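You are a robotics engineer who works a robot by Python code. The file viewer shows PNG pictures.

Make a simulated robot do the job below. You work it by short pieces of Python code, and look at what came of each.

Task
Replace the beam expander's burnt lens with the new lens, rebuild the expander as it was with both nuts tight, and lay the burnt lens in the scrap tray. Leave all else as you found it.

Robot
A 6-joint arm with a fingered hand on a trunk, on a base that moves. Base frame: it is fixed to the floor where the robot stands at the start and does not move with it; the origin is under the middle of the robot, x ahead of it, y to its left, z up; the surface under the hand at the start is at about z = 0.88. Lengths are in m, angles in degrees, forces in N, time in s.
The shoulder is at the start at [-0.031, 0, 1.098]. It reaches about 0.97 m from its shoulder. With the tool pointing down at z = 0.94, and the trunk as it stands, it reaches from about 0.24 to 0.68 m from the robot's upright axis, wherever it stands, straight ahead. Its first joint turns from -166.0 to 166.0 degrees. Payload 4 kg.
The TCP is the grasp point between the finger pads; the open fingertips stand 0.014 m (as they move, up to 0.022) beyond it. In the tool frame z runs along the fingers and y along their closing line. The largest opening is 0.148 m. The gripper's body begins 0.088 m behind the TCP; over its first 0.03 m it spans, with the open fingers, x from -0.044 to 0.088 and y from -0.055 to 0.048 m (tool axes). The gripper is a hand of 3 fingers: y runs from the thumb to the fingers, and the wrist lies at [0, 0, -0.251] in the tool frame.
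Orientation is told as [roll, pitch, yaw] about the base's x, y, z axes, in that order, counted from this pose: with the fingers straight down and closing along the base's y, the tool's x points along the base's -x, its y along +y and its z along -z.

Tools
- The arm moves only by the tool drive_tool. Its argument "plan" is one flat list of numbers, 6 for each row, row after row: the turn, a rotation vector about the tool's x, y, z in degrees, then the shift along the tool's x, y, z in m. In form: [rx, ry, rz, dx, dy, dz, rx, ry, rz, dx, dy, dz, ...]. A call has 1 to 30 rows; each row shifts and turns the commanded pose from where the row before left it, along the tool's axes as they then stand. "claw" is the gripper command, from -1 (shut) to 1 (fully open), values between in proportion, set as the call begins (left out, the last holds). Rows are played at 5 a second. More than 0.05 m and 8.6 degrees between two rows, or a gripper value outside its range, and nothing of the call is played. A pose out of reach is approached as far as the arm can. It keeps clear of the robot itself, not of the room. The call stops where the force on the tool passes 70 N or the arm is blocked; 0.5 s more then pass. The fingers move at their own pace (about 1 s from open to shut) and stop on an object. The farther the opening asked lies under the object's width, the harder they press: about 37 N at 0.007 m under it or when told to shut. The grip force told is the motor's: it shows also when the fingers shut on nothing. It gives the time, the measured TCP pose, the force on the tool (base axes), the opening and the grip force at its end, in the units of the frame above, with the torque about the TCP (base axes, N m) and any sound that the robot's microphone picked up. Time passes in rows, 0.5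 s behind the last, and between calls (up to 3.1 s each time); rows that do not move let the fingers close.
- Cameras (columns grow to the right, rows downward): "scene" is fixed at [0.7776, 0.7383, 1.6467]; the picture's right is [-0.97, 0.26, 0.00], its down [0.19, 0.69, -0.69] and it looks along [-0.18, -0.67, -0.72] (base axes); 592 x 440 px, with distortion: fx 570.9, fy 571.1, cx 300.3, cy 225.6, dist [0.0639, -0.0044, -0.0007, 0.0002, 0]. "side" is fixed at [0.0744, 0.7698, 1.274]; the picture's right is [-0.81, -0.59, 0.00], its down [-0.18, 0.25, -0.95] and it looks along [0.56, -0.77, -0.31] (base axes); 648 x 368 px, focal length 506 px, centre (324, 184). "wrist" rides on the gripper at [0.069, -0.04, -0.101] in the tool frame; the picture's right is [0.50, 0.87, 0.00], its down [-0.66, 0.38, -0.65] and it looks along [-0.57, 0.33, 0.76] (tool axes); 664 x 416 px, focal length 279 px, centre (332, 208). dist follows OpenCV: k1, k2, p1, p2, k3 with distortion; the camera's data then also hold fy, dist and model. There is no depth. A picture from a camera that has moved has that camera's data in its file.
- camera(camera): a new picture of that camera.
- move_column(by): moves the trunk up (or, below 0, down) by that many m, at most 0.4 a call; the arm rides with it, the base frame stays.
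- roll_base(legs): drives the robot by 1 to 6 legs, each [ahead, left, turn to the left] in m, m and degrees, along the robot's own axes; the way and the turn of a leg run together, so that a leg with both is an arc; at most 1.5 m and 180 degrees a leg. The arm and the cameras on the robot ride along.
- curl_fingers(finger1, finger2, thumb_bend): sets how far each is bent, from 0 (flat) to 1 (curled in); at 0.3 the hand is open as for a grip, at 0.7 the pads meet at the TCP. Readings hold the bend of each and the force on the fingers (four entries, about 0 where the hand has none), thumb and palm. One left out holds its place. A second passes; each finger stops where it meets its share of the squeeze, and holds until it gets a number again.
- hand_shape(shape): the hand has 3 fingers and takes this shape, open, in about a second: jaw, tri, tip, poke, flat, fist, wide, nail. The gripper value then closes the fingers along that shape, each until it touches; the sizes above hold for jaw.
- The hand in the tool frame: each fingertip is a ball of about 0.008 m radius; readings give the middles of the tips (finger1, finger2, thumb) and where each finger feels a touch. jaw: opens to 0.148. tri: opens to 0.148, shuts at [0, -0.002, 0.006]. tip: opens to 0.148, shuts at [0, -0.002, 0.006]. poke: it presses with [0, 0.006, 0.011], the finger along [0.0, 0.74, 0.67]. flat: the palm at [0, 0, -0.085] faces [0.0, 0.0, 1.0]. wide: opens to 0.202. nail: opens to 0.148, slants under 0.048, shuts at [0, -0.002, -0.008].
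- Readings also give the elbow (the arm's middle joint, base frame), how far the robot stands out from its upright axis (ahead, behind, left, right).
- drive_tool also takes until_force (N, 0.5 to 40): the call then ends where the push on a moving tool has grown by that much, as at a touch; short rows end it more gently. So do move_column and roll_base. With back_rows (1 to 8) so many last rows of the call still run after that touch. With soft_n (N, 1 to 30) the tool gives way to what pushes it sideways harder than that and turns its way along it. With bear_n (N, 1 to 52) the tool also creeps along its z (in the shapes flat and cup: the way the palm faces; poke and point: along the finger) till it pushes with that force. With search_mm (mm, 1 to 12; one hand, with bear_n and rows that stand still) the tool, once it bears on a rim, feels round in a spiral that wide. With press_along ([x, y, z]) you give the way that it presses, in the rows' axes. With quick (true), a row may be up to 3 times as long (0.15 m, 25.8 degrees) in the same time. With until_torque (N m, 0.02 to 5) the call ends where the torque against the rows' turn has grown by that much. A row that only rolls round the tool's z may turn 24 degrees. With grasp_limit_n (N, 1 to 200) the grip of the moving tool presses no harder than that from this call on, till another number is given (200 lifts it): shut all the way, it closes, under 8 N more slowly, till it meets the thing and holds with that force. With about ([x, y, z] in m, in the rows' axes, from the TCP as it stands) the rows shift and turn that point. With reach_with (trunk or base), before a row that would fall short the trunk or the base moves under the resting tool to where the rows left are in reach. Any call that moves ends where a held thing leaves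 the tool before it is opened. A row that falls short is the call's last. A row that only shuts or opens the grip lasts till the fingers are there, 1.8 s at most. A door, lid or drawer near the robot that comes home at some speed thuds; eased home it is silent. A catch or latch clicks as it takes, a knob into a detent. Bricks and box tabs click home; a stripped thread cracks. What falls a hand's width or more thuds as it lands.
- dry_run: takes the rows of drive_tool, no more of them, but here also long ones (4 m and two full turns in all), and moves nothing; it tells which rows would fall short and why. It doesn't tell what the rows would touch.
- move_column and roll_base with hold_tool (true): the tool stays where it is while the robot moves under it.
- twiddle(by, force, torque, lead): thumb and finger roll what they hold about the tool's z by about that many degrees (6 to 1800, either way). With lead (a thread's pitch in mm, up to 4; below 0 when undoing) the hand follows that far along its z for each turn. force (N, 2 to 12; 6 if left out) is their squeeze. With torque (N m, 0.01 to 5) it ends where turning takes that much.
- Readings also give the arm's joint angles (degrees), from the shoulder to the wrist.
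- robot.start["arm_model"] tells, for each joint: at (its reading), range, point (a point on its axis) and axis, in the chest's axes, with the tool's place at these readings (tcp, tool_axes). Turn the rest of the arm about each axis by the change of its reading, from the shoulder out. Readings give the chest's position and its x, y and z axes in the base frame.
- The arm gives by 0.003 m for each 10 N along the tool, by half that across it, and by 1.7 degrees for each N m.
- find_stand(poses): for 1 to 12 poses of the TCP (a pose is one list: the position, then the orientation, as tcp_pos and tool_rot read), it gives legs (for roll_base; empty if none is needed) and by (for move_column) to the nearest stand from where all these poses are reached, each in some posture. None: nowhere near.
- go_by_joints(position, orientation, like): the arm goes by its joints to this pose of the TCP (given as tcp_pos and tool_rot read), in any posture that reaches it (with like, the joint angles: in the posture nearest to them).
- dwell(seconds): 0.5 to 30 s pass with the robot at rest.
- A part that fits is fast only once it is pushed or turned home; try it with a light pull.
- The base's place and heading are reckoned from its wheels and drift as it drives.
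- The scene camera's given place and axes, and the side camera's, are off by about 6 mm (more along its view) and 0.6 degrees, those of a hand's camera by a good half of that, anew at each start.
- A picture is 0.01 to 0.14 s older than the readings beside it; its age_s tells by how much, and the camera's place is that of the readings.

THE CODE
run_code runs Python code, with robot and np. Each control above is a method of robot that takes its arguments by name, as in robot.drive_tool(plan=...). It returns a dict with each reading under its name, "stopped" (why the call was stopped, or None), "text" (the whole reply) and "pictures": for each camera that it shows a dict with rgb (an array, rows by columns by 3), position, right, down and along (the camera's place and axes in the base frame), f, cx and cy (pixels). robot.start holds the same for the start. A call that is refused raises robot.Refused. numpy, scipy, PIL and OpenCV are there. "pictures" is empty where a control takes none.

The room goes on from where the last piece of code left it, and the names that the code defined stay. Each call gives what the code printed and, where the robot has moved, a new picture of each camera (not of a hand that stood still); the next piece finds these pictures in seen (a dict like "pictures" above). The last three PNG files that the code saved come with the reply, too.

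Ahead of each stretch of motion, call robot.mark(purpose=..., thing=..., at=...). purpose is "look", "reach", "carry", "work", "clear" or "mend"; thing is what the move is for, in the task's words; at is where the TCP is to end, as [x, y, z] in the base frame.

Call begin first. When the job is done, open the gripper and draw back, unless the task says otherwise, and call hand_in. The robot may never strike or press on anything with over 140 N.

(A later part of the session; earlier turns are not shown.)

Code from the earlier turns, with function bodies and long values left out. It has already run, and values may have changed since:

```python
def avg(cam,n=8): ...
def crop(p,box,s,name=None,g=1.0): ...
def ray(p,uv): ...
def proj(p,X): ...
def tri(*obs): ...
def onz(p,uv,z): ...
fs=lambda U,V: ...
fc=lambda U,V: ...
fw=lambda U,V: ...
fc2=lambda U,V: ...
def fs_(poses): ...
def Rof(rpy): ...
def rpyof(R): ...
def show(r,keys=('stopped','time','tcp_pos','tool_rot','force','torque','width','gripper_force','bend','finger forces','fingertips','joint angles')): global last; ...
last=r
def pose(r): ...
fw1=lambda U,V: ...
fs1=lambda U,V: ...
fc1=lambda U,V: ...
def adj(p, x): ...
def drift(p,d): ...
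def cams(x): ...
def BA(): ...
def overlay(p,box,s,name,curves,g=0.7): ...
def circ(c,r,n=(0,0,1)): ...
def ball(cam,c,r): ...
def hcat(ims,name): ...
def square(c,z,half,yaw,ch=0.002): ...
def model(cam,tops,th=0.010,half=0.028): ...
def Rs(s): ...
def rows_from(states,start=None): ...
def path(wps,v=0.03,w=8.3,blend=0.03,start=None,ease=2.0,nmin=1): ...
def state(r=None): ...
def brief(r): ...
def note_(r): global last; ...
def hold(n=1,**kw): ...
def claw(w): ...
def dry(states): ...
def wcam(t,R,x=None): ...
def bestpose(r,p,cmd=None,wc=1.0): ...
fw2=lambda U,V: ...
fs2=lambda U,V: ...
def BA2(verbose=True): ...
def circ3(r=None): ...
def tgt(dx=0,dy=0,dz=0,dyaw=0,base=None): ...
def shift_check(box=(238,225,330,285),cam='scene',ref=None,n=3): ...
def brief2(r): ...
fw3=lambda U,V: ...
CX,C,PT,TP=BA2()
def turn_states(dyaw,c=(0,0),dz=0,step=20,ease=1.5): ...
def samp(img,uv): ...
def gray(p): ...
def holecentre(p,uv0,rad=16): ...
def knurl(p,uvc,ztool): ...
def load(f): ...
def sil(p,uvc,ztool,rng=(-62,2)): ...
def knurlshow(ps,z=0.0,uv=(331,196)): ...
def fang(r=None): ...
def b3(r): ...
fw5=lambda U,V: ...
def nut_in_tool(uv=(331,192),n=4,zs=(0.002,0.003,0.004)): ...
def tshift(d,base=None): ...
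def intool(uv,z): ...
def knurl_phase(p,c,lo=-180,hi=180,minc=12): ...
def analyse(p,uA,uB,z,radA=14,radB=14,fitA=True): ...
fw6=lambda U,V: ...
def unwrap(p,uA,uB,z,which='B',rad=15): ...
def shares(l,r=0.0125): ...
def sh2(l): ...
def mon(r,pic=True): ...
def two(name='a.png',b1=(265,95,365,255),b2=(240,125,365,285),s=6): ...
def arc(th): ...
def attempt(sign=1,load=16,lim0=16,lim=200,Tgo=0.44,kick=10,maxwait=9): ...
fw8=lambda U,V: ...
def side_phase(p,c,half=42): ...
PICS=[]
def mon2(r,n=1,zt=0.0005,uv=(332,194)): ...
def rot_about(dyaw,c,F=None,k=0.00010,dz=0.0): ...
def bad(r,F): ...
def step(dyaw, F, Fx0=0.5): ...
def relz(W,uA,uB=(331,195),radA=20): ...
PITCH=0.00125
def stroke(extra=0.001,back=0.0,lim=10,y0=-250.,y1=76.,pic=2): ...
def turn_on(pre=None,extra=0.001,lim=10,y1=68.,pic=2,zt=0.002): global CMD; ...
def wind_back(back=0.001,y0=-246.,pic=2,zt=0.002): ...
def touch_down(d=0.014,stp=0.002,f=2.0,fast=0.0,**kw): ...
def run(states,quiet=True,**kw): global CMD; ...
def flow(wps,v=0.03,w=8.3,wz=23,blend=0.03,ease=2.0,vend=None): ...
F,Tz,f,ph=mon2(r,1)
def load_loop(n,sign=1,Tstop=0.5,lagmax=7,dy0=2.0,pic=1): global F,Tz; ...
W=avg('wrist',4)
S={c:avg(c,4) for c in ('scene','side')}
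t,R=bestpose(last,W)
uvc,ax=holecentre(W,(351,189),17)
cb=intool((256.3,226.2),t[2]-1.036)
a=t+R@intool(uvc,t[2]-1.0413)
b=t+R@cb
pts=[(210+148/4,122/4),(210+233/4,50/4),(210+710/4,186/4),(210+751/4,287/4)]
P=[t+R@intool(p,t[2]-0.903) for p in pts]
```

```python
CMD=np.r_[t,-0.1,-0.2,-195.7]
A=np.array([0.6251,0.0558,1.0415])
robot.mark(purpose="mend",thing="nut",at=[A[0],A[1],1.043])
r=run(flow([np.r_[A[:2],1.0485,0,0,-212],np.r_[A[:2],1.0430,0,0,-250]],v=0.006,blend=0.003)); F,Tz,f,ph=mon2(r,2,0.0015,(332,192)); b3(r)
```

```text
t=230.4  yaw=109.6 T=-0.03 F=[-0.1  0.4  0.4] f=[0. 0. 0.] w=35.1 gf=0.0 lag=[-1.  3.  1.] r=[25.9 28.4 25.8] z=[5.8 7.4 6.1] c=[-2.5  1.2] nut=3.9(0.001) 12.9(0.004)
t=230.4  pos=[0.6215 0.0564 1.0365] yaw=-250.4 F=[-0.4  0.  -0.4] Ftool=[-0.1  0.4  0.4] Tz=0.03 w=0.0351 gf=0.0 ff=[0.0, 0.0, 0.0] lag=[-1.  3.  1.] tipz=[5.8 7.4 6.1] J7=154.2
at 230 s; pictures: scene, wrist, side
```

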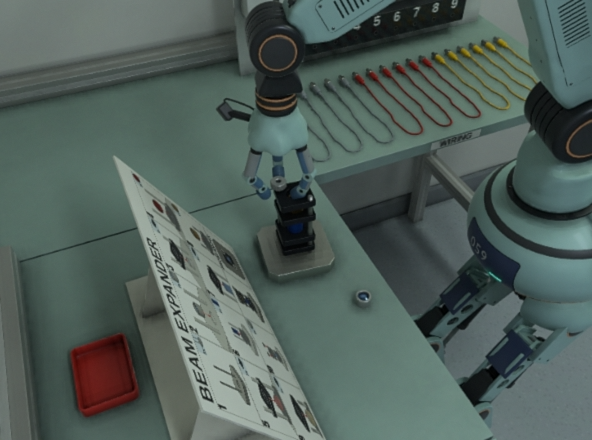

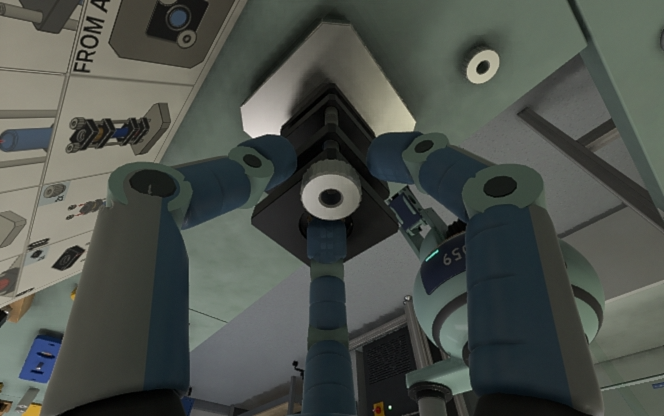

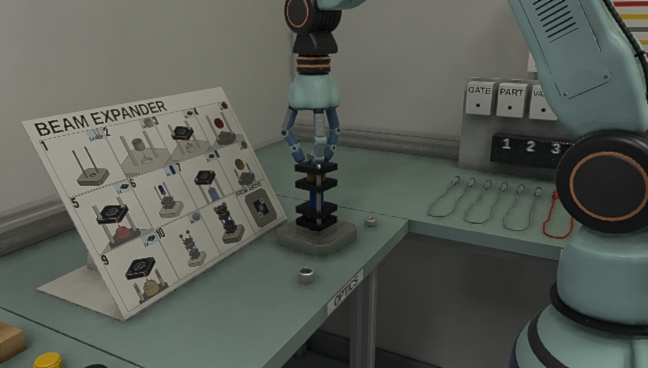

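```python
W=PICS[-1][2]; t,R=bestpose(last,W); uvc,_=holecentre(W,(331,198),17); c=intool(uvc,t[2]-1.0415); print(t,c,t+R@c)
CMD=np.r_[t,0,0,-250.]
s1=tgt(dz=0.0045); s2=np.r_[(t+R@c)[:2],1.0430,0,0,-250.]
r=run([tgt(dz=0.002),s1,s2]); F,Tz,f,ph=mon2(r,2,0.0015,(332,192)); b3(r); print(bestpose(last,PICS[-1][2])[0])
```

```text
[0.6218 0.0565 1.037 ] [ 0.0017 -0.0012 -0.0045] [0.6235 0.0553 1.0415]
t=231.3  yaw=109.7 T=-0.02 F=[-0.5  0.   0.1] f=[0. 0. 0.] w=34.8 gf=0.1 lag=[-1.  2.  1.] r=[25.9 26.1 25.8] z=[5.8 7.2 6.1] c=[-0.1 -0.1] nut=8.0(0.002) 11.5(0.020)
t=231.3  pos=[0.6233 0.0568 1.0417] yaw=-250.3 F=[-0.2  0.5 -0.1] Ftool=[-0.5  0.   0.1] Tz=0.02 w=0.0348 gf=0.1 ff=[0.1, 0.0, 0.0] lag=[-1.  2.  1.] tipz=[5.8 7.2 6.1] J7=154.0
[0.6238 0.0563 1.0426]
at 231 s; pictures: scene, wrist, side
```

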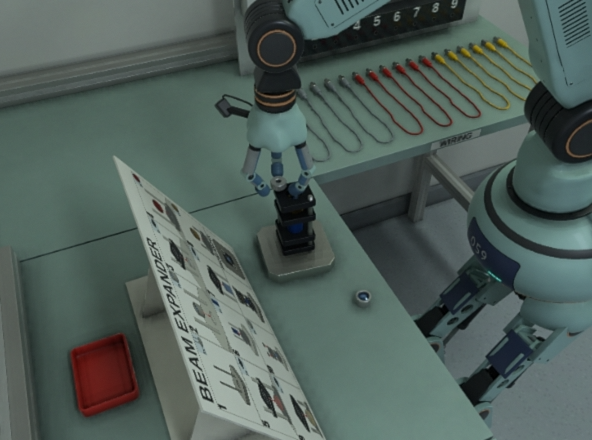

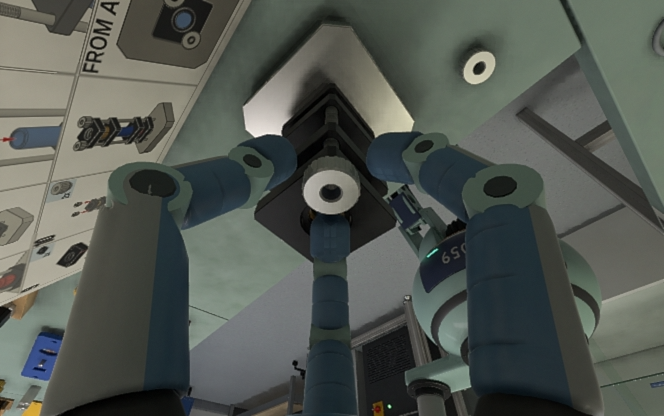

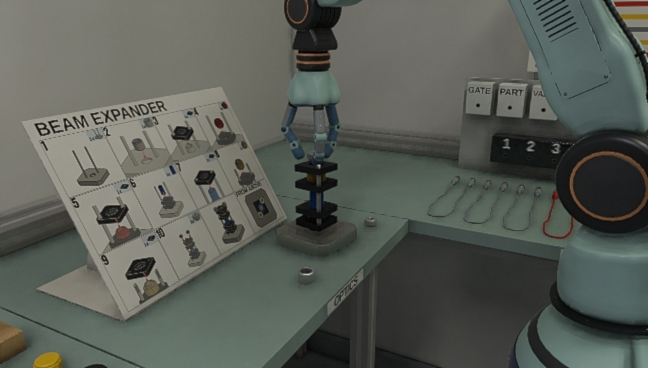

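```python
robot.mark(purpose="work",thing="nut",at=[0.6235,0.0553,1.048])
r=hold(3,claw=claw(0.015),grasp_limit_n=15); F,Tz,f,ph=mon2(r,1,0.001,(332,192))
r=run(turn_states(16,step=5,ease=1.0)); F,Tz,f,ph=mon2(r,1,0.001,(332,192))
if Tz<0.16 and np.hypot(*F[:2])<4.5:
    r=run(turn_states(20,step=7,ease=1.0,dz=0.0001)); F,Tz,f,ph=mon2(r,1,0.001,(332,192))
```

```text
t=232.5  yaw=109.7 T=-0.02 F=[ 0.1 -0.7 -0.1] f=[10.  9. 11.] w=19.9 gf=10.9 lag=[-0.  2.  1.] r=[19.  18.3 17.6] z=[6.3 6.1 6.2] c=[-0.4  0.4] nut=11.5(0.006) 11.8(0.014)
t=234.7  yaw=125.6 T=0.02 F=[ 2.3 -1.2  2.4] f=[11.  8. 11.] w=20.5 gf=14.3 lag=[-0.  3.  1.] r=[19.  18.7 17.6] z=[6.3 5.6 6.2] c=[0.  0.4] nut=11.7(0.005) 13.9(0.015)
t=235.9  yaw=145.9 T=0.05 F=[ 1.7 -1.9  2.3] f=[14. 10. 15.] w=19.8 gf=15.2 lag=[-0.  3.  1.] r=[19.  18.7 17.6] z=[6.3 5.6 6.2] c=[-0.2  0.4] nut=3.3(0.007) 4.4(0.015)
at 236 s; pictures: scene, wrist, side
```

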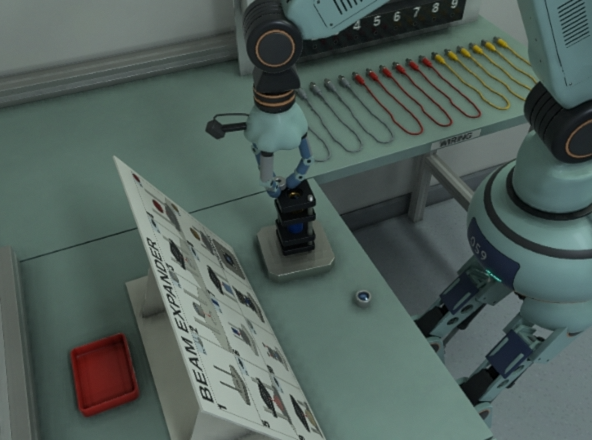

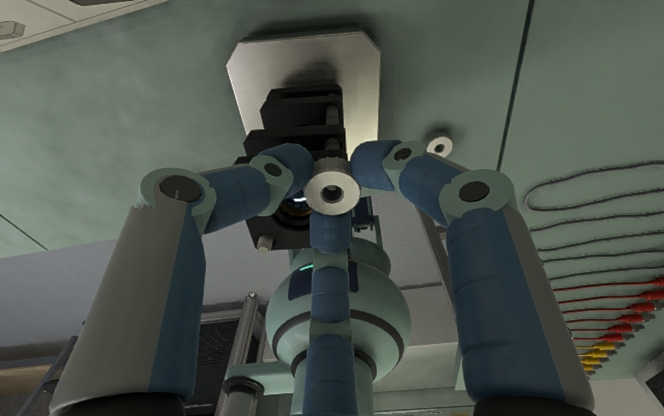

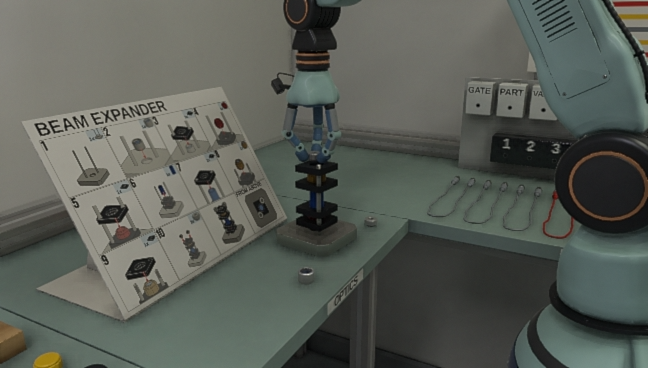

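```python
dy=58-CMD[5]
r=run(turn_states(dy,dz=PITCH*dy/360+0.0004,step=23),grasp_limit_n=10); F,Tz,f,ph=mon2(r,2,0.0015,(332,192)); b3(r)
if F[2]>1.2 and np.hypot(*F[:2])<4:
    for k in range(2):
        r,F=wind_back(0.0011,y0=-253.)
        if r['stopped'] or np.abs(F).max()>1.8: break
        r,F=turn_on(y1=58.)
        if r['stopped'] or F[2]<1.5 or F[2]>5.5 or np.hypot(*F[:2])>4: break
```

```text
t=239.0  yaw=58.0 T=0.01 F=[ 2.5 -3.2  3.1] f=[11.  7. 11.] w=18.7 gf=10.6 lag=[-0. -0.  1.] r=[19.  18.9 17.6] z=[6.3 5.6 6.2] c=[-0.2  0.2] nut=6.6(0.005) 5.6(0.020)
t=239.0  pos=[0.6235 0.0562 1.0442] yaw=58.0 F=[ 1.4 -3.8 -3.1] Ftool=[ 2.5 -3.2  3.1] Tz=-0.01 w=0.0187 gf=10.6 ff=[10.6, 6.9, 11.3] lag=[-0. -0.  1.] tipz=[6.3 5.6 6.2] J7=-154.0
at 239 s; pictures: scene, wrist, side
```

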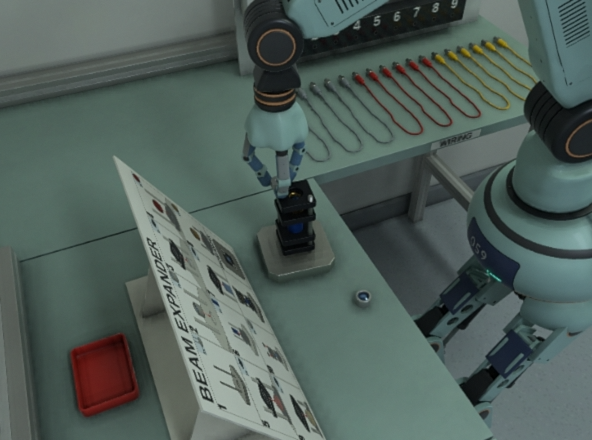

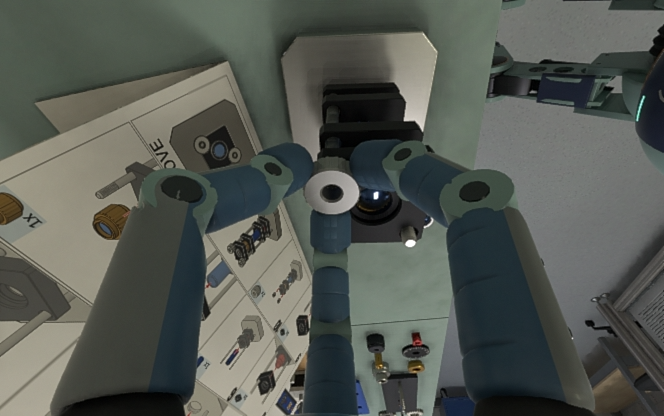

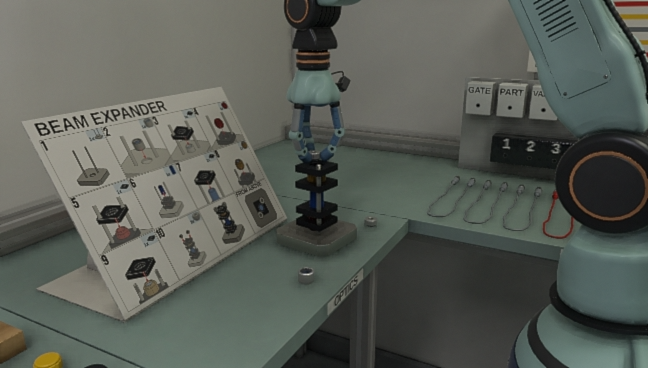

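```python
r=run([tgt(0.0002,-0.0004,-0.0005)],claw=claw(0.036))
for k in range(3):
    r,F=wind_back(0.0006 if k==0 else 0.0011,y0=-253.)
    if r['stopped'] or np.abs(F).max()>1.8: break
    r,F=turn_on(y1=58.)
    if r['stopped'] or F[2]<1.5 or F[2]>5.5 or np.hypot(*F[:2])>4.5: break
```

```text
t=244.1  yaw=106.5 T=0.01 F=[ 0.6 -1.  -0.3] f=[0. 0. 0.] w=36.0 gf=0.1 lag=[-2. -0.  1.] r=[25.9 25.8 27.2] z=[6.6 5.9 5.5] c=[-1.1  0.3] nut=1.7(0.002) 6.1(0.016)
t=248.5  yaw=57.8 T=0.00 F=[ 3.7 -0.5  3.4] f=[10.  8. 10.] w=20.8 gf=9.8 lag=[-0.  1. -1.] r=[17.5 18.7 17.1] z=[5.3 5.6 6.1] c=[-1.3  0.5] nut=0.3(0.002) 1.6(0.014)
   z cmd 1.0454 [0.6237, 0.0554, 1.0448]
t=252.3  yaw=106.6 T=0.02 F=[ 0.6  0.3 -0.2] f=[0. 0. 0.] w=36.0 gf=0.1 lag=[-1. -0. -1.] r=[25.8 26.4 26.1] z=[5.8 6.  6. ] c=[-0.4  0.3] nut=4.5(0.009) 0.8(0.018)
t=256.6  yaw=58.1 T=0.06 F=[-0.6 -1.7  1.4] f=[ 9.  7. 10.] w=21.2 gf=9.6 lag=[-2. -1. -1.] r=[18.  18.2 17.9] z=[5.6 4.3 6.2] c=[-0.4  0.3] nut=13.8(0.006) 10.8(0.015)
   z cmd 1.0464 [0.6236, 0.0552, 1.0474]
at 257 s; pictures: scene, wrist, side
```

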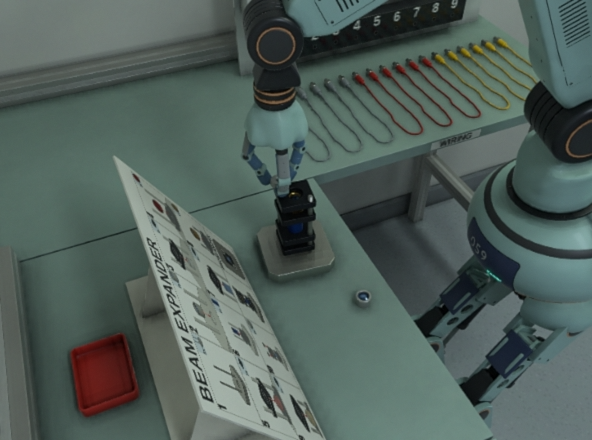

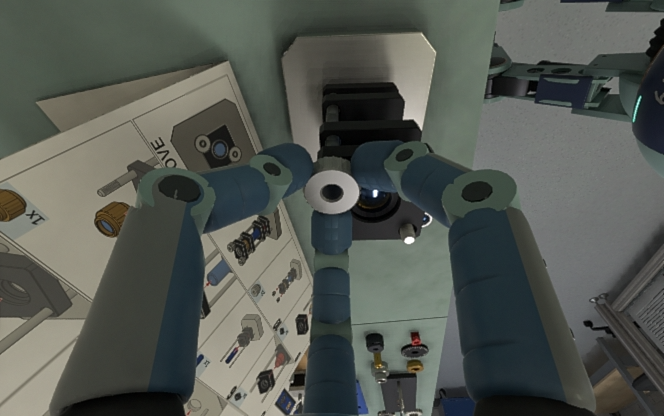

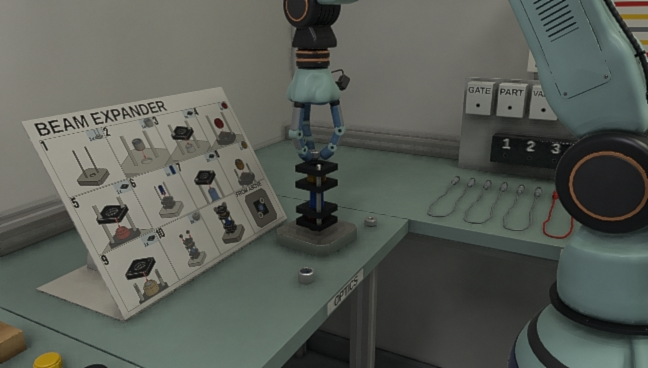

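```python
for k in range(3):
    r,F=wind_back(0.0009,y0=-253.)
    if r['stopped'] or np.abs(F).max()>1.8: break
    r,F=turn_on(y1=58.,extra=0.0011)
    if r['stopped'] or (F[2]<1.0 and np.hypot(*F[:2])<1.5) or F[2]>5.5 or np.hypot(*F[:2])>4.5: break
```

```text
t=259.9  yaw=106.4 T=-0.03 F=[ 0.4 -0.2 -0.4] f=[0. 0. 0.] w=34.9 gf=0.0 lag=[0. 1. 1.] r=[27.  25.4 26.5] z=[5.8 5.9 6.4] c=[0.2 0.2] nut=7.2(0.009) 3.2(0.021)
t=264.3  yaw=58.0 T=0.02 F=[-1.6  1.1  3.2] f=[ 8. 10.  7.] w=22.1 gf=9.9 lag=[ 0. -1. -0.] r=[19.3 16.8 17.6] z=[6.2 6.  4.6] c=[0.4 0.3] nut=2.2(0.001) 14.6(0.014)
   z cmd 1.0477 [0.6238, 0.056, 1.0475]
t=267.6  yaw=106.6 T=0.02 F=[-0.2  0.   0.6] f=[0. 0. 0.] w=37.0 gf=0.2 lag=[-1.  3. -0.] r=[25.5 26.  25.7] z=[6.8 6.1 5.9] c=[-0.4  0.6] nut=6.6(0.010) 3.8(0.024)
t=272.2  yaw=57.9 T=-0.03 F=[ 0.9 -0.1  1. ] f=[8. 8. 8.] w=24.9 gf=10.2 lag=[-4. -1.  1.] r=[18.2 17.7 18.7] z=[5.  5.1 5.3] c=[-0.7  0.4] nut=1.9(0.010) 14.0(0.013)
   z cmd 1.049 [0.622, 0.0548, 1.0507]
t=275.5  yaw=106.3 T=-0.02 F=[0.6 1.  0.8] f=[0. 0. 0.] w=35.1 gf=0.1 lag=[-3.  0.  1.] r=[24.2 25.6 26.4] z=[5.8 6.4 6.6] c=[ 0.5 -0.4] nut=2.9(0.005) 12.5(0.017)
resynced [ 0.6308  0.0572  1.059  -0.4    -0.8    27.9   ]
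t=279.9 stopped in row 17: the held thing left the tool; the commanded pose is now the measured one yaw=27.9 T=0.06 F=[-12.2  -2.4  -8.4] f=[15.  0.  0.] w=15.0 gf=0.0 lag=[50.  7. -4.] r=[ 5.5 14.9 14.9] z=[-1.1  6.3  6. ] c=[-0.4 -3.4] nut=8.6(0.009) 8.7(0.006)
   z cmd 1.059 [0.6308, 0.0572, 1.059]
at 280 s; pictures: scene, wrist, side
```

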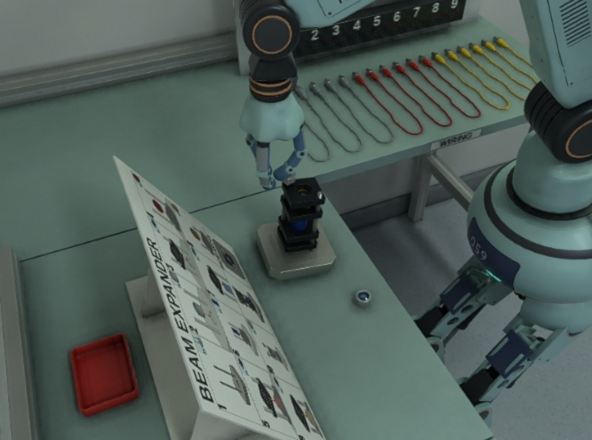

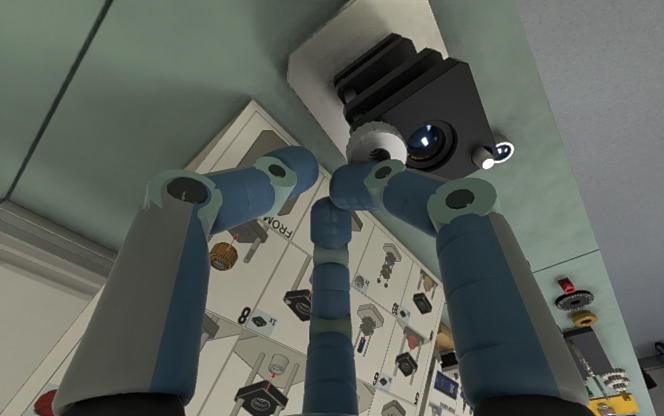

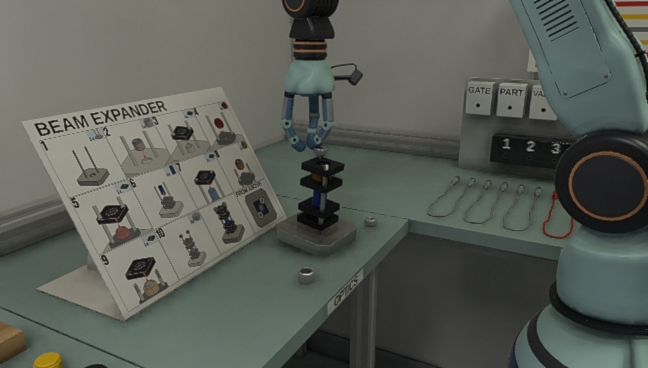

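```python
print(last['text'])
W=avg('wrist',3); crop(W,(270,0,530,240),4,'a.png',0.6)
S={c:avg(c,4) for c in ('scene','side')}
hcat([crop(S['side'],(265,115,365,265),7,None,0.55),crop(S['scene'],(245,140,345,290),7,None,0.55)],'b.png')
```

```text
time: 279.9
tcp_pos: [0.6308, 0.0572, 1.059]
tool_rot: [-0.4, -0.8, 27.9]
force: [11.8, 3.6, 8.6]
torque: [0.01, -0.01, -0.06]
width: 0.015
gripper_force: 0.0
shape: tip
bend: [0.74, 0.66, 0.66]
finger forces: [14.8, 0.0, 0.0, 0.0, 0.0, 0.0]
fingertips: [[0.001, 0.0054, -0.0011], [-0.0137, 0.0059, 0.0063], [-0.001, -0.0149, 0.006]]
touch: [[0.007, 0.005, 0.0054], -, -]
joint angles: [14.0, 12.6, 0.0, 95.9, 2.7, 62.1, -124.4]
elbow: [0.3035, 0.0904, 1.4319]
joints allow a turn about the tool's z of: [290.0, -40.0]
trunk travel left (down, up): [-0.25, 0.067]
robot x, y, heading: [0.1627, 0.097, 8.6]
stands out: [0.507, 0.292, 0.343, 0.26]
chest position: [0.1027, 0.0891, 1.1027]
chest axes: [[0.9767, 0.1484, -0.1548], [-0.1503, 0.9886, -0.0002], [0.1531, 0.0235, 0.9879]]
stopped in row 17: the held thing left the tool; the commanded pose is now the measured one
at 282 s; pictures: a.png, b.png
```

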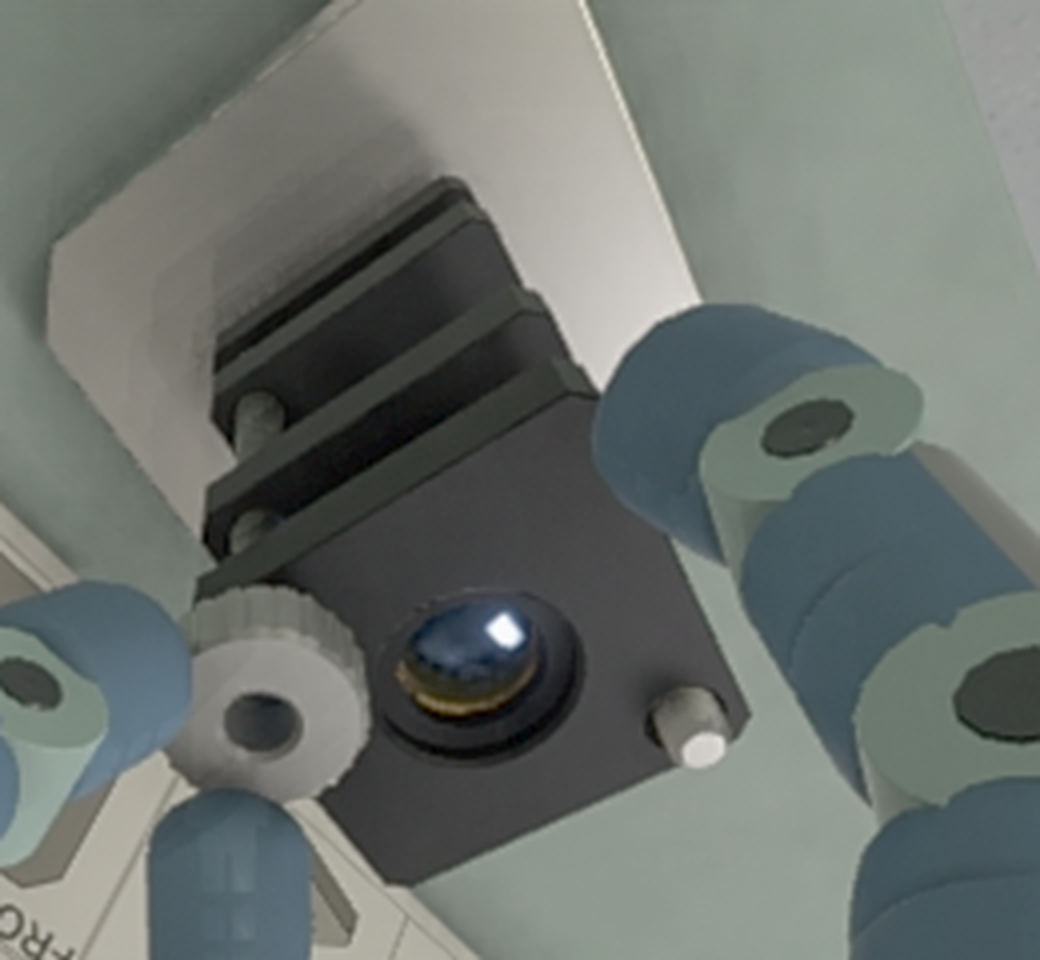

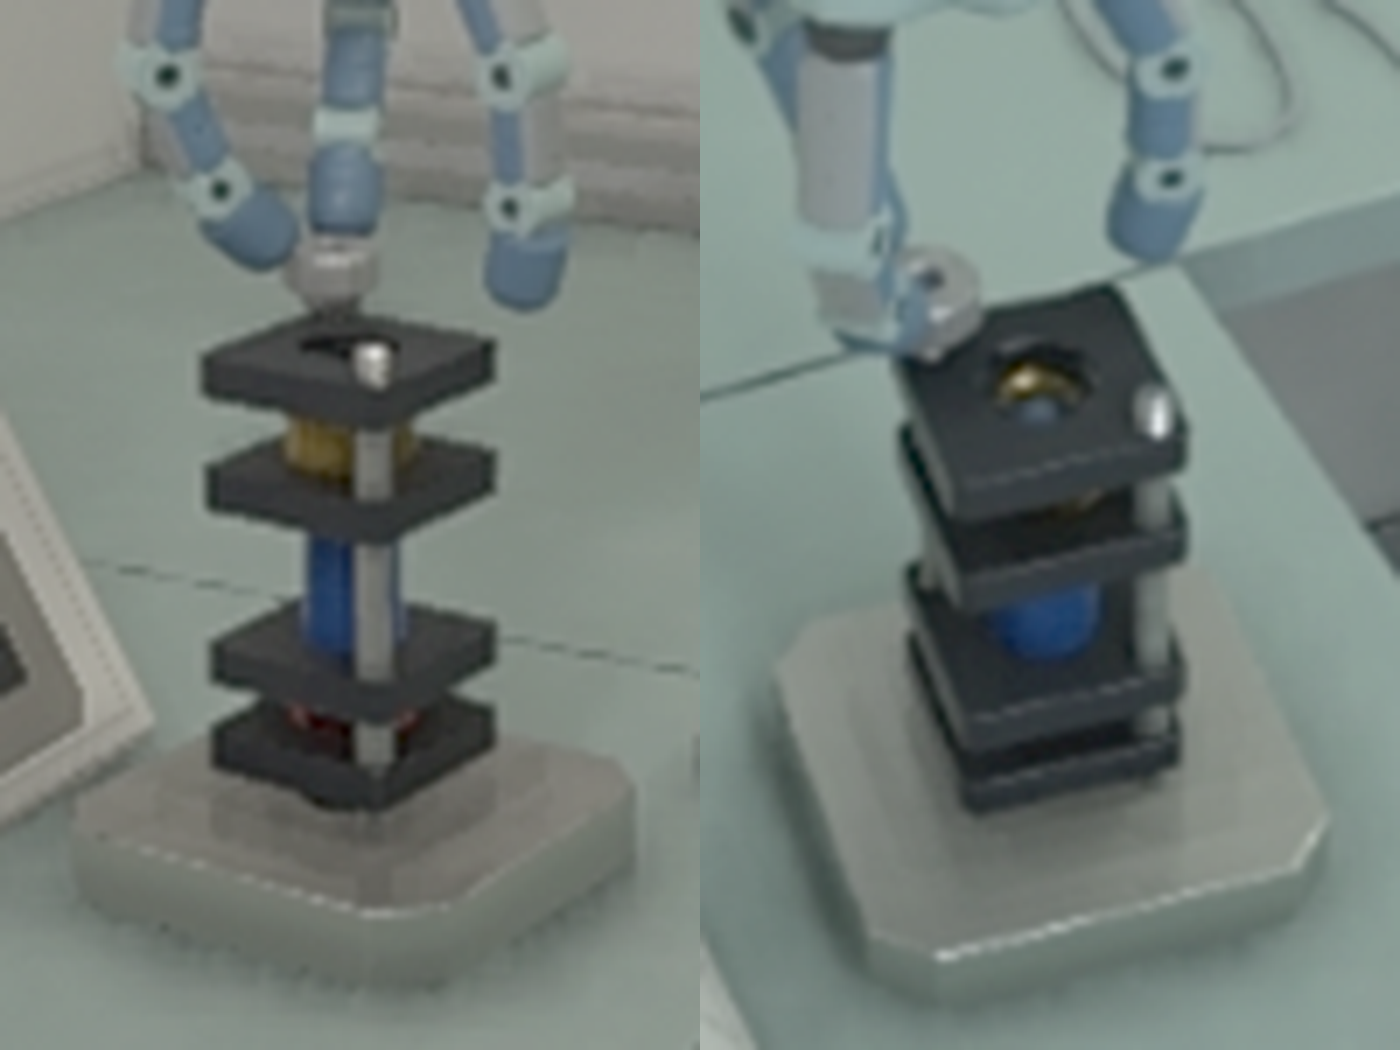

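```python
r=robot.camera(camera='wrist'); print(r['text']); print(r.keys())
W=avg('wrist',3); crop(W,(130,0,560,300),3,'a.png',0.6)
```

```text
taken
dict_keys(['stopped', 'text', 'taken', 'pictures'])
at 282 s; pictures: a.png
```

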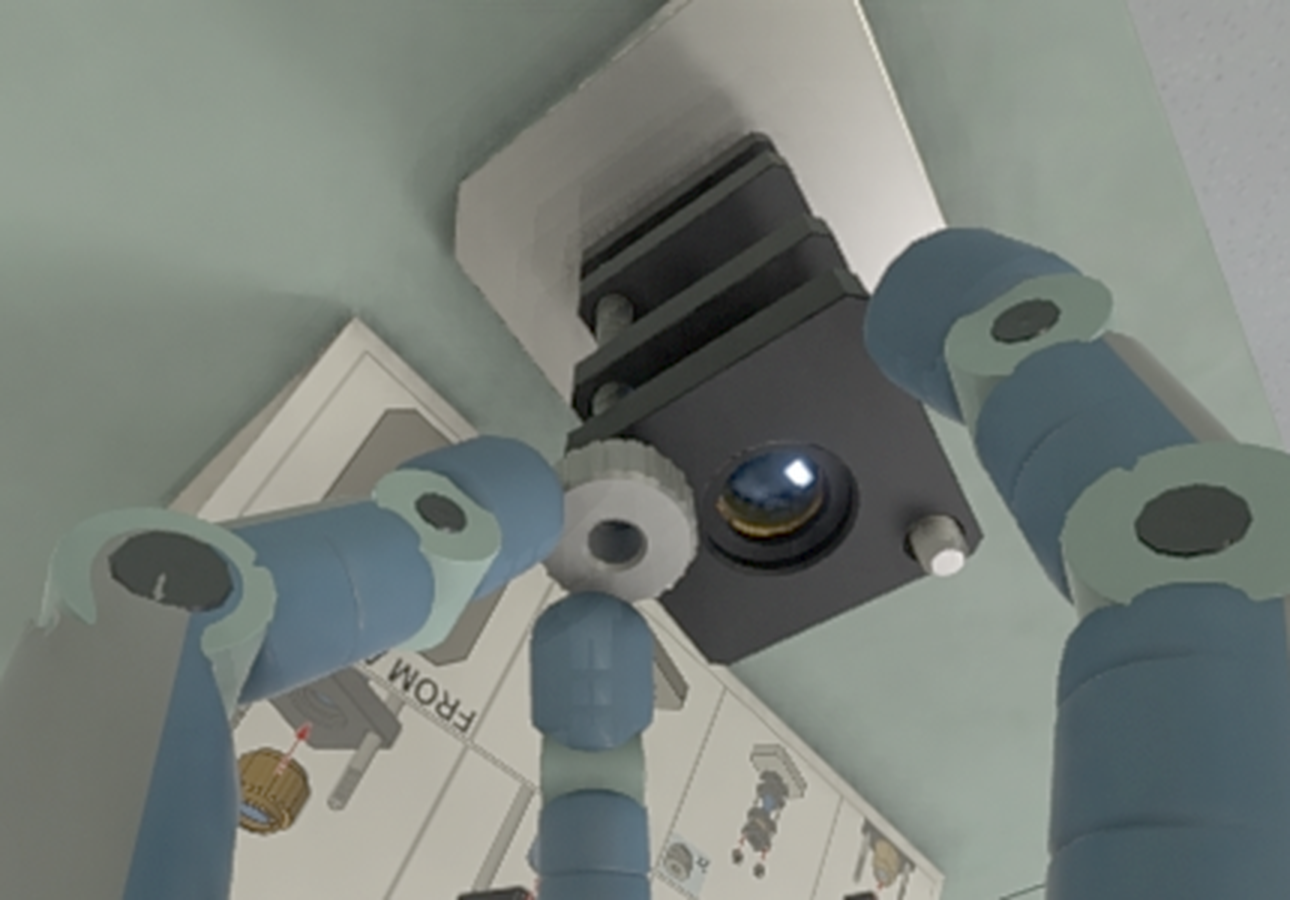

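```python
print(W['position'],PICS[-1][2]['position'])
robot.mark(purpose="mend",thing="nut",at=[0.624,0.056,1.049])
r=hold(2,claw=claw(0.042)); mon2(r,0); b3(r)
W=avg('wrist',3); t,R=bestpose(last,W); print(t); crop(W,(220,0,500,260),4,'a.png',0.6)
```

```text
[ 0.5851 -0.011   1.1579] [ 0.588  -0.0093  1.1614]
t=283.5  yaw=28.2 T=-0.00 F=[ 0.   0.1 -0.9] f=[0. 0. 0.] w=42.7 gf=0.0 lag=[ 2. -1. -1.] r=[29.4 29.2 28.7] z=[5.8 6.4 5.8]
t=283.5  pos=[0.628  0.0562 1.0583] yaw=28.2 F=[-0.1  0.1  0.9] Ftool=[ 0.   0.1 -0.9] Tz=0.0 w=0.0427 gf=0.0 ff=[0.1, 0.1, 0.1] lag=[ 2. -1. -1.] tipz=[5.8 6.4 5.8] J7=-124.7
[0.6273 0.0559 1.059 ]
at 284 s; pictures: scene, wrist, side, a.png
```

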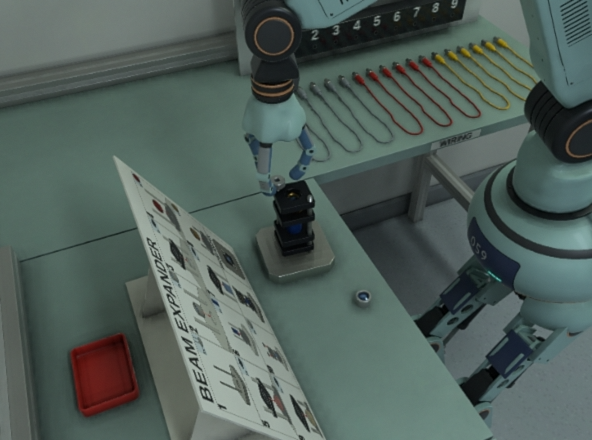

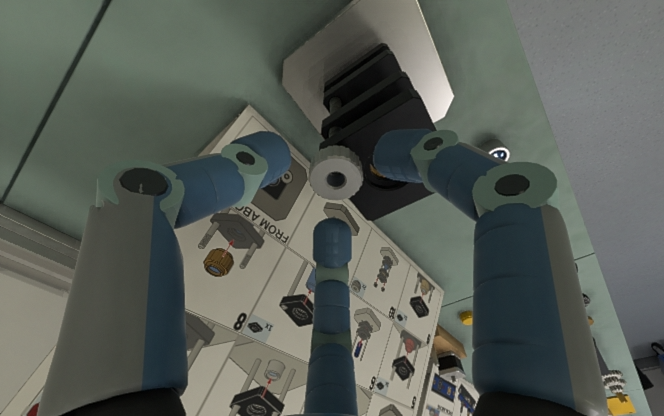

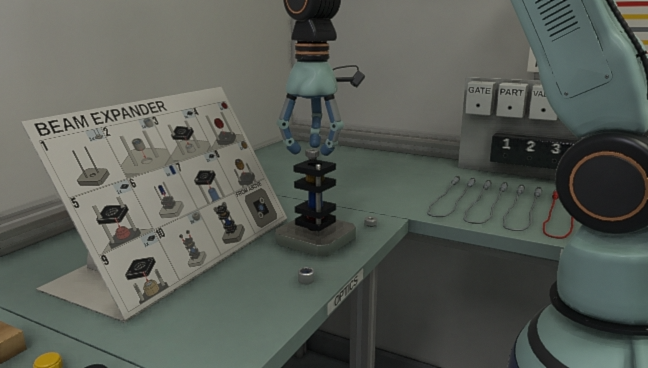

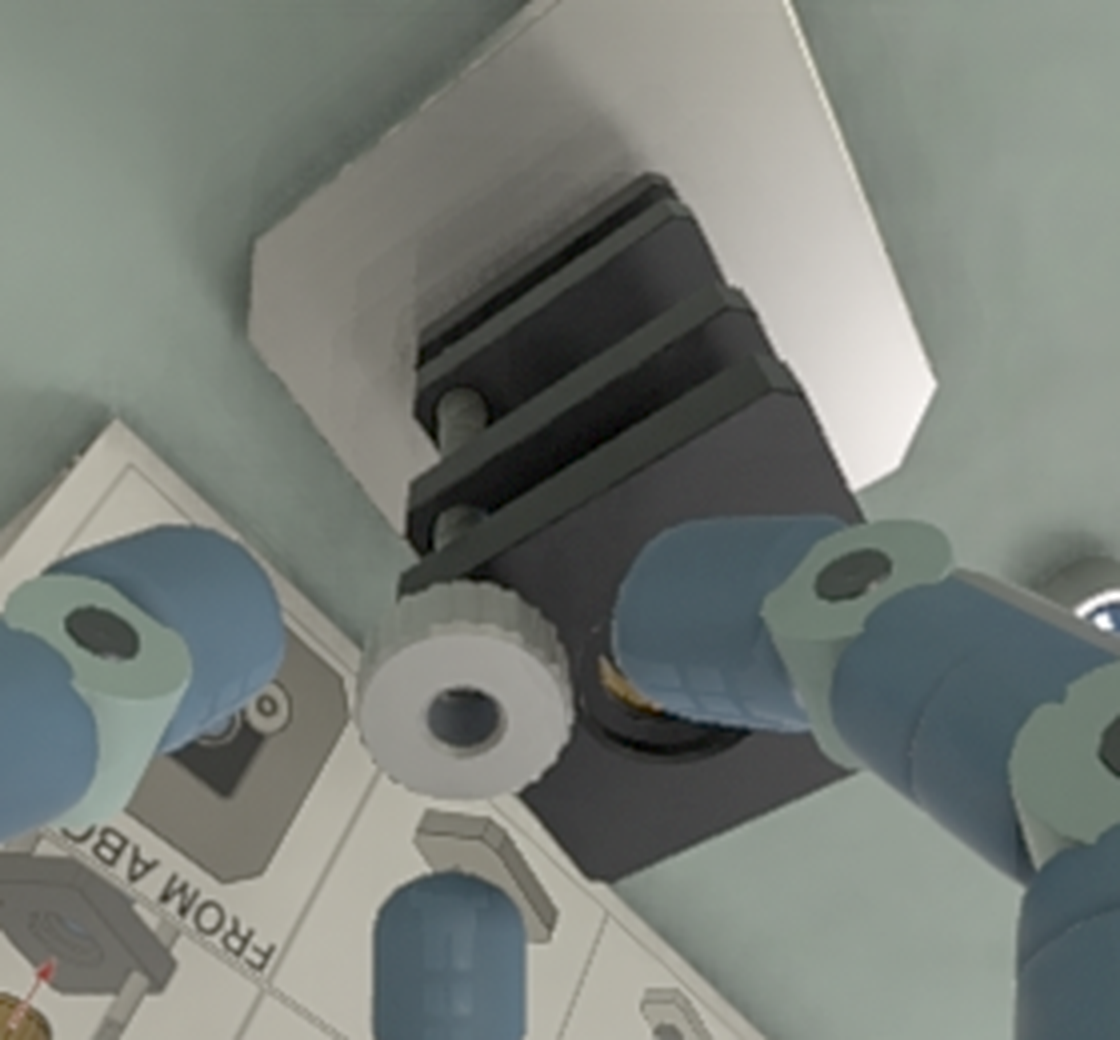

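```python
S={c:avg(c,6) for c in ('scene','side')}
uvc,ax=holecentre(W,(336,180),16); print(uvc,ax)
Wc=wcam(t,R); 
pts=[(210+0,0)]
cor=[(220+253/4,241/4),(220+250/4,340/4),(220+937/4,383/4),(220+899/4,468/4)]
P=[t+R@intool(p,t[2]-0.903) for p in cor]; print(np.round(P,4))
cand=[t+R@intool(uvc,t[2]-z) for z in (1.044,1.047,1.050)]; print(np.round(cand,4))
ims=[]
for c,col in zip(cand,('red','lime','blue')):
    pass
im1=overlay(S['side'],(295,135,335,175),20,None,[(C['sd'],circ(c,0.0122),col) for c,col in zip(cand,('red','lime','blue'))])
im2=overlay(S['scene'],(258,163,298,203),20,None,[(C['sc'],circ(c,0.0122),col) for c,col in zip(cand,('red','lime','blue'))])
hcat([im1,im2],'b.png')
```

```text
[336.5139 180.1934] (17.955577850341797, 21.083080291748047)
[[0.6534 0.0207 0.9032]
 [0.6659 0.0356 0.9033]
 [0.5434 0.1219 0.9023]
 [0.5563 0.1365 0.9025]]
[[0.6268 0.0594 1.044 ]
 [0.6257 0.0575 1.047 ]
 [0.6246 0.0557 1.05  ]]
at 284 s; pictures: b.png
```

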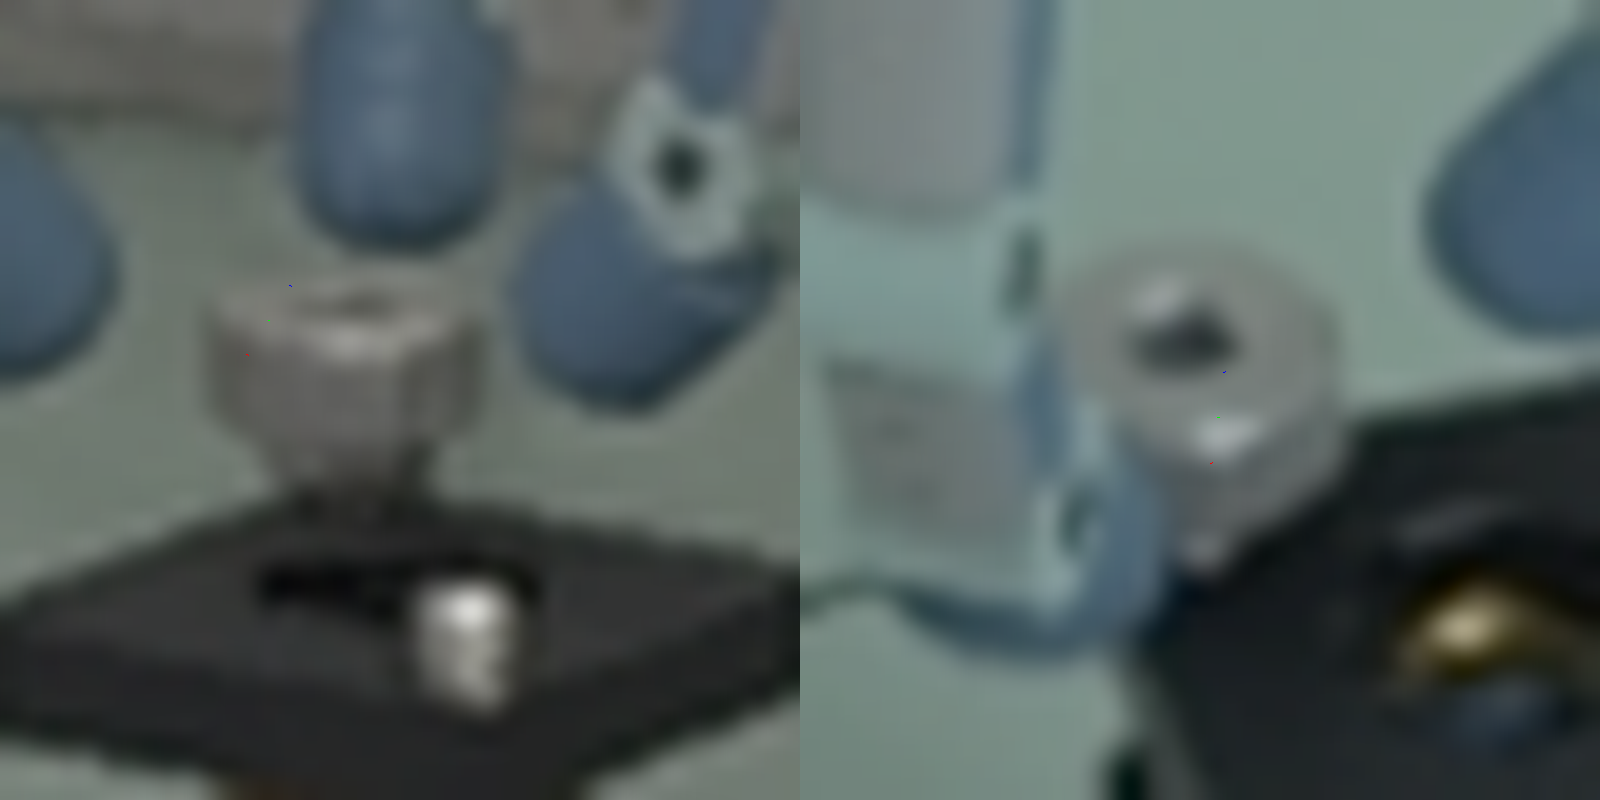

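```python
TH=np.linspace(0,2*np.pi,49)
im1=overlay(S['side'],(295,135,335,175),20,None,[(C['sd'],circ(c,0.0122),col) for c,col in zip(cand,('red','lime','blue'))])
im2=overlay(S['scene'],(258,163,298,203),20,None,[(C['sc'],circ(c,0.0122),col) for c,col in zip(cand,('red','lime','blue'))])
hcat([im1,im2],'b.png')
```

```text
at 284 s; pictures: b.png
```

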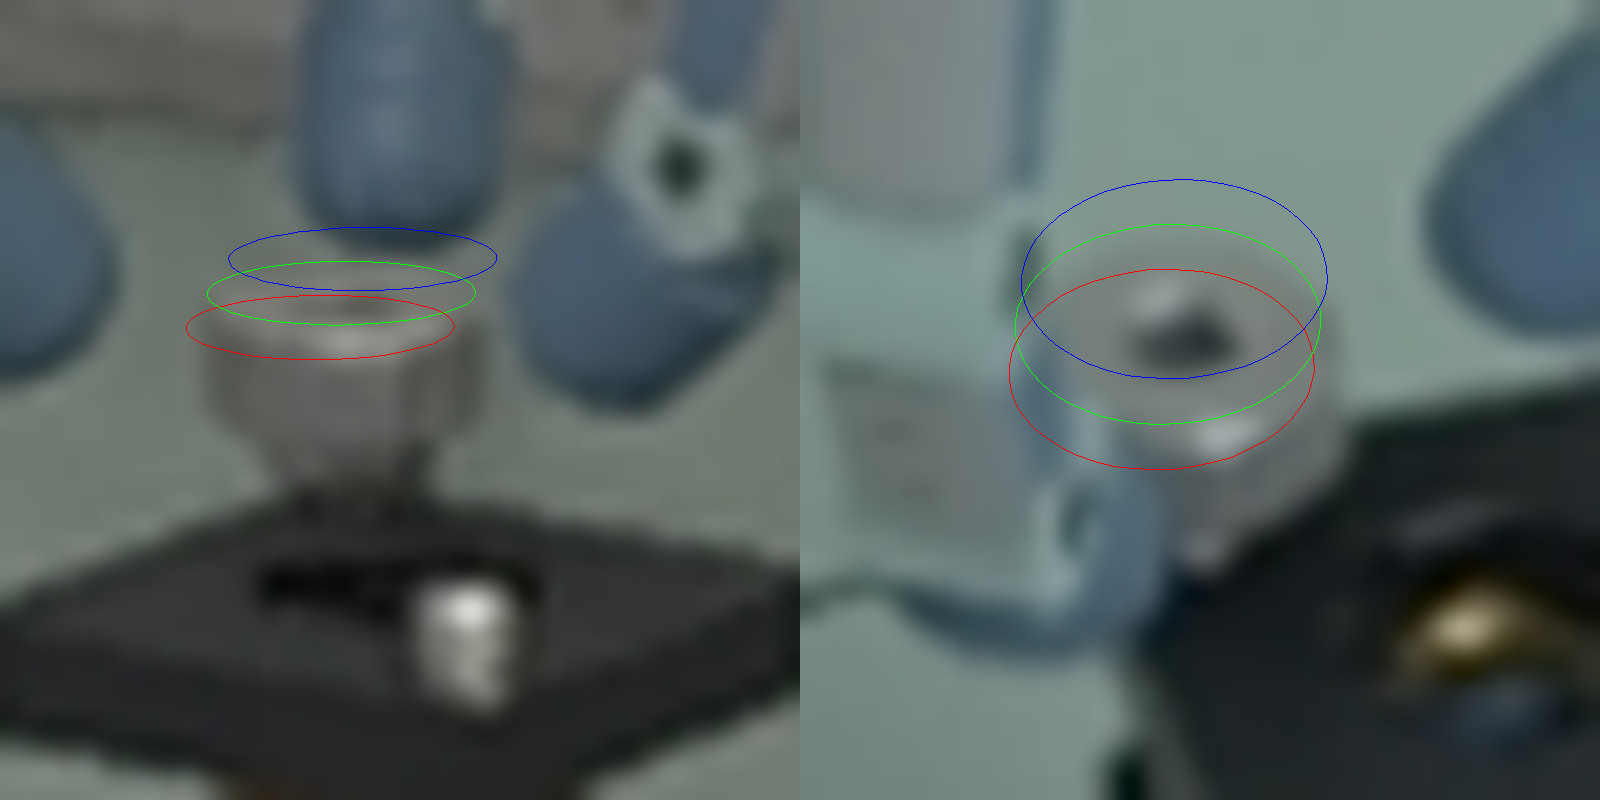

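```python
CMD=np.r_[0.6275,0.056,1.0585,-0.4,-0.8,27.9]
print(last['tool_rot'])
CMD[3:5]=last['tool_rot'][:2]
r=run(flow([np.r_[0.6257,0.058,1.0545,0,0,20.]],v=0.004,ease=0)); b3(r)
W=avg('wrist',2); t,R=bestpose(last,W); uvc,_=holecentre(W,(332,184),16); c=intool(uvc,t[2]-1.0462); print(t,r['tool_rot'],c,t+R@c)
```

```text
[-0.1, -0.6, 28.2]
t=284.2  pos=[0.6246 0.0574 1.0512] yaw=19.7 F=[0.6 0.4 0.1] Ftool=[-0.7  0.2 -0.1] Tz=0.0 w=0.0426 gf=0.0 ff=[0.0, 0.0, 0.0] lag=[ 1. -1. -1.] tipz=[6.  6.4 5.8] J7=-115.6
[0.6249 0.0579 1.0516] [-0.2, 0.0, 19.7] [-0.0009 -0.001   0.0054] [0.6261 0.0572 1.0462]
at 284 s; pictures: scene, wrist, side
```

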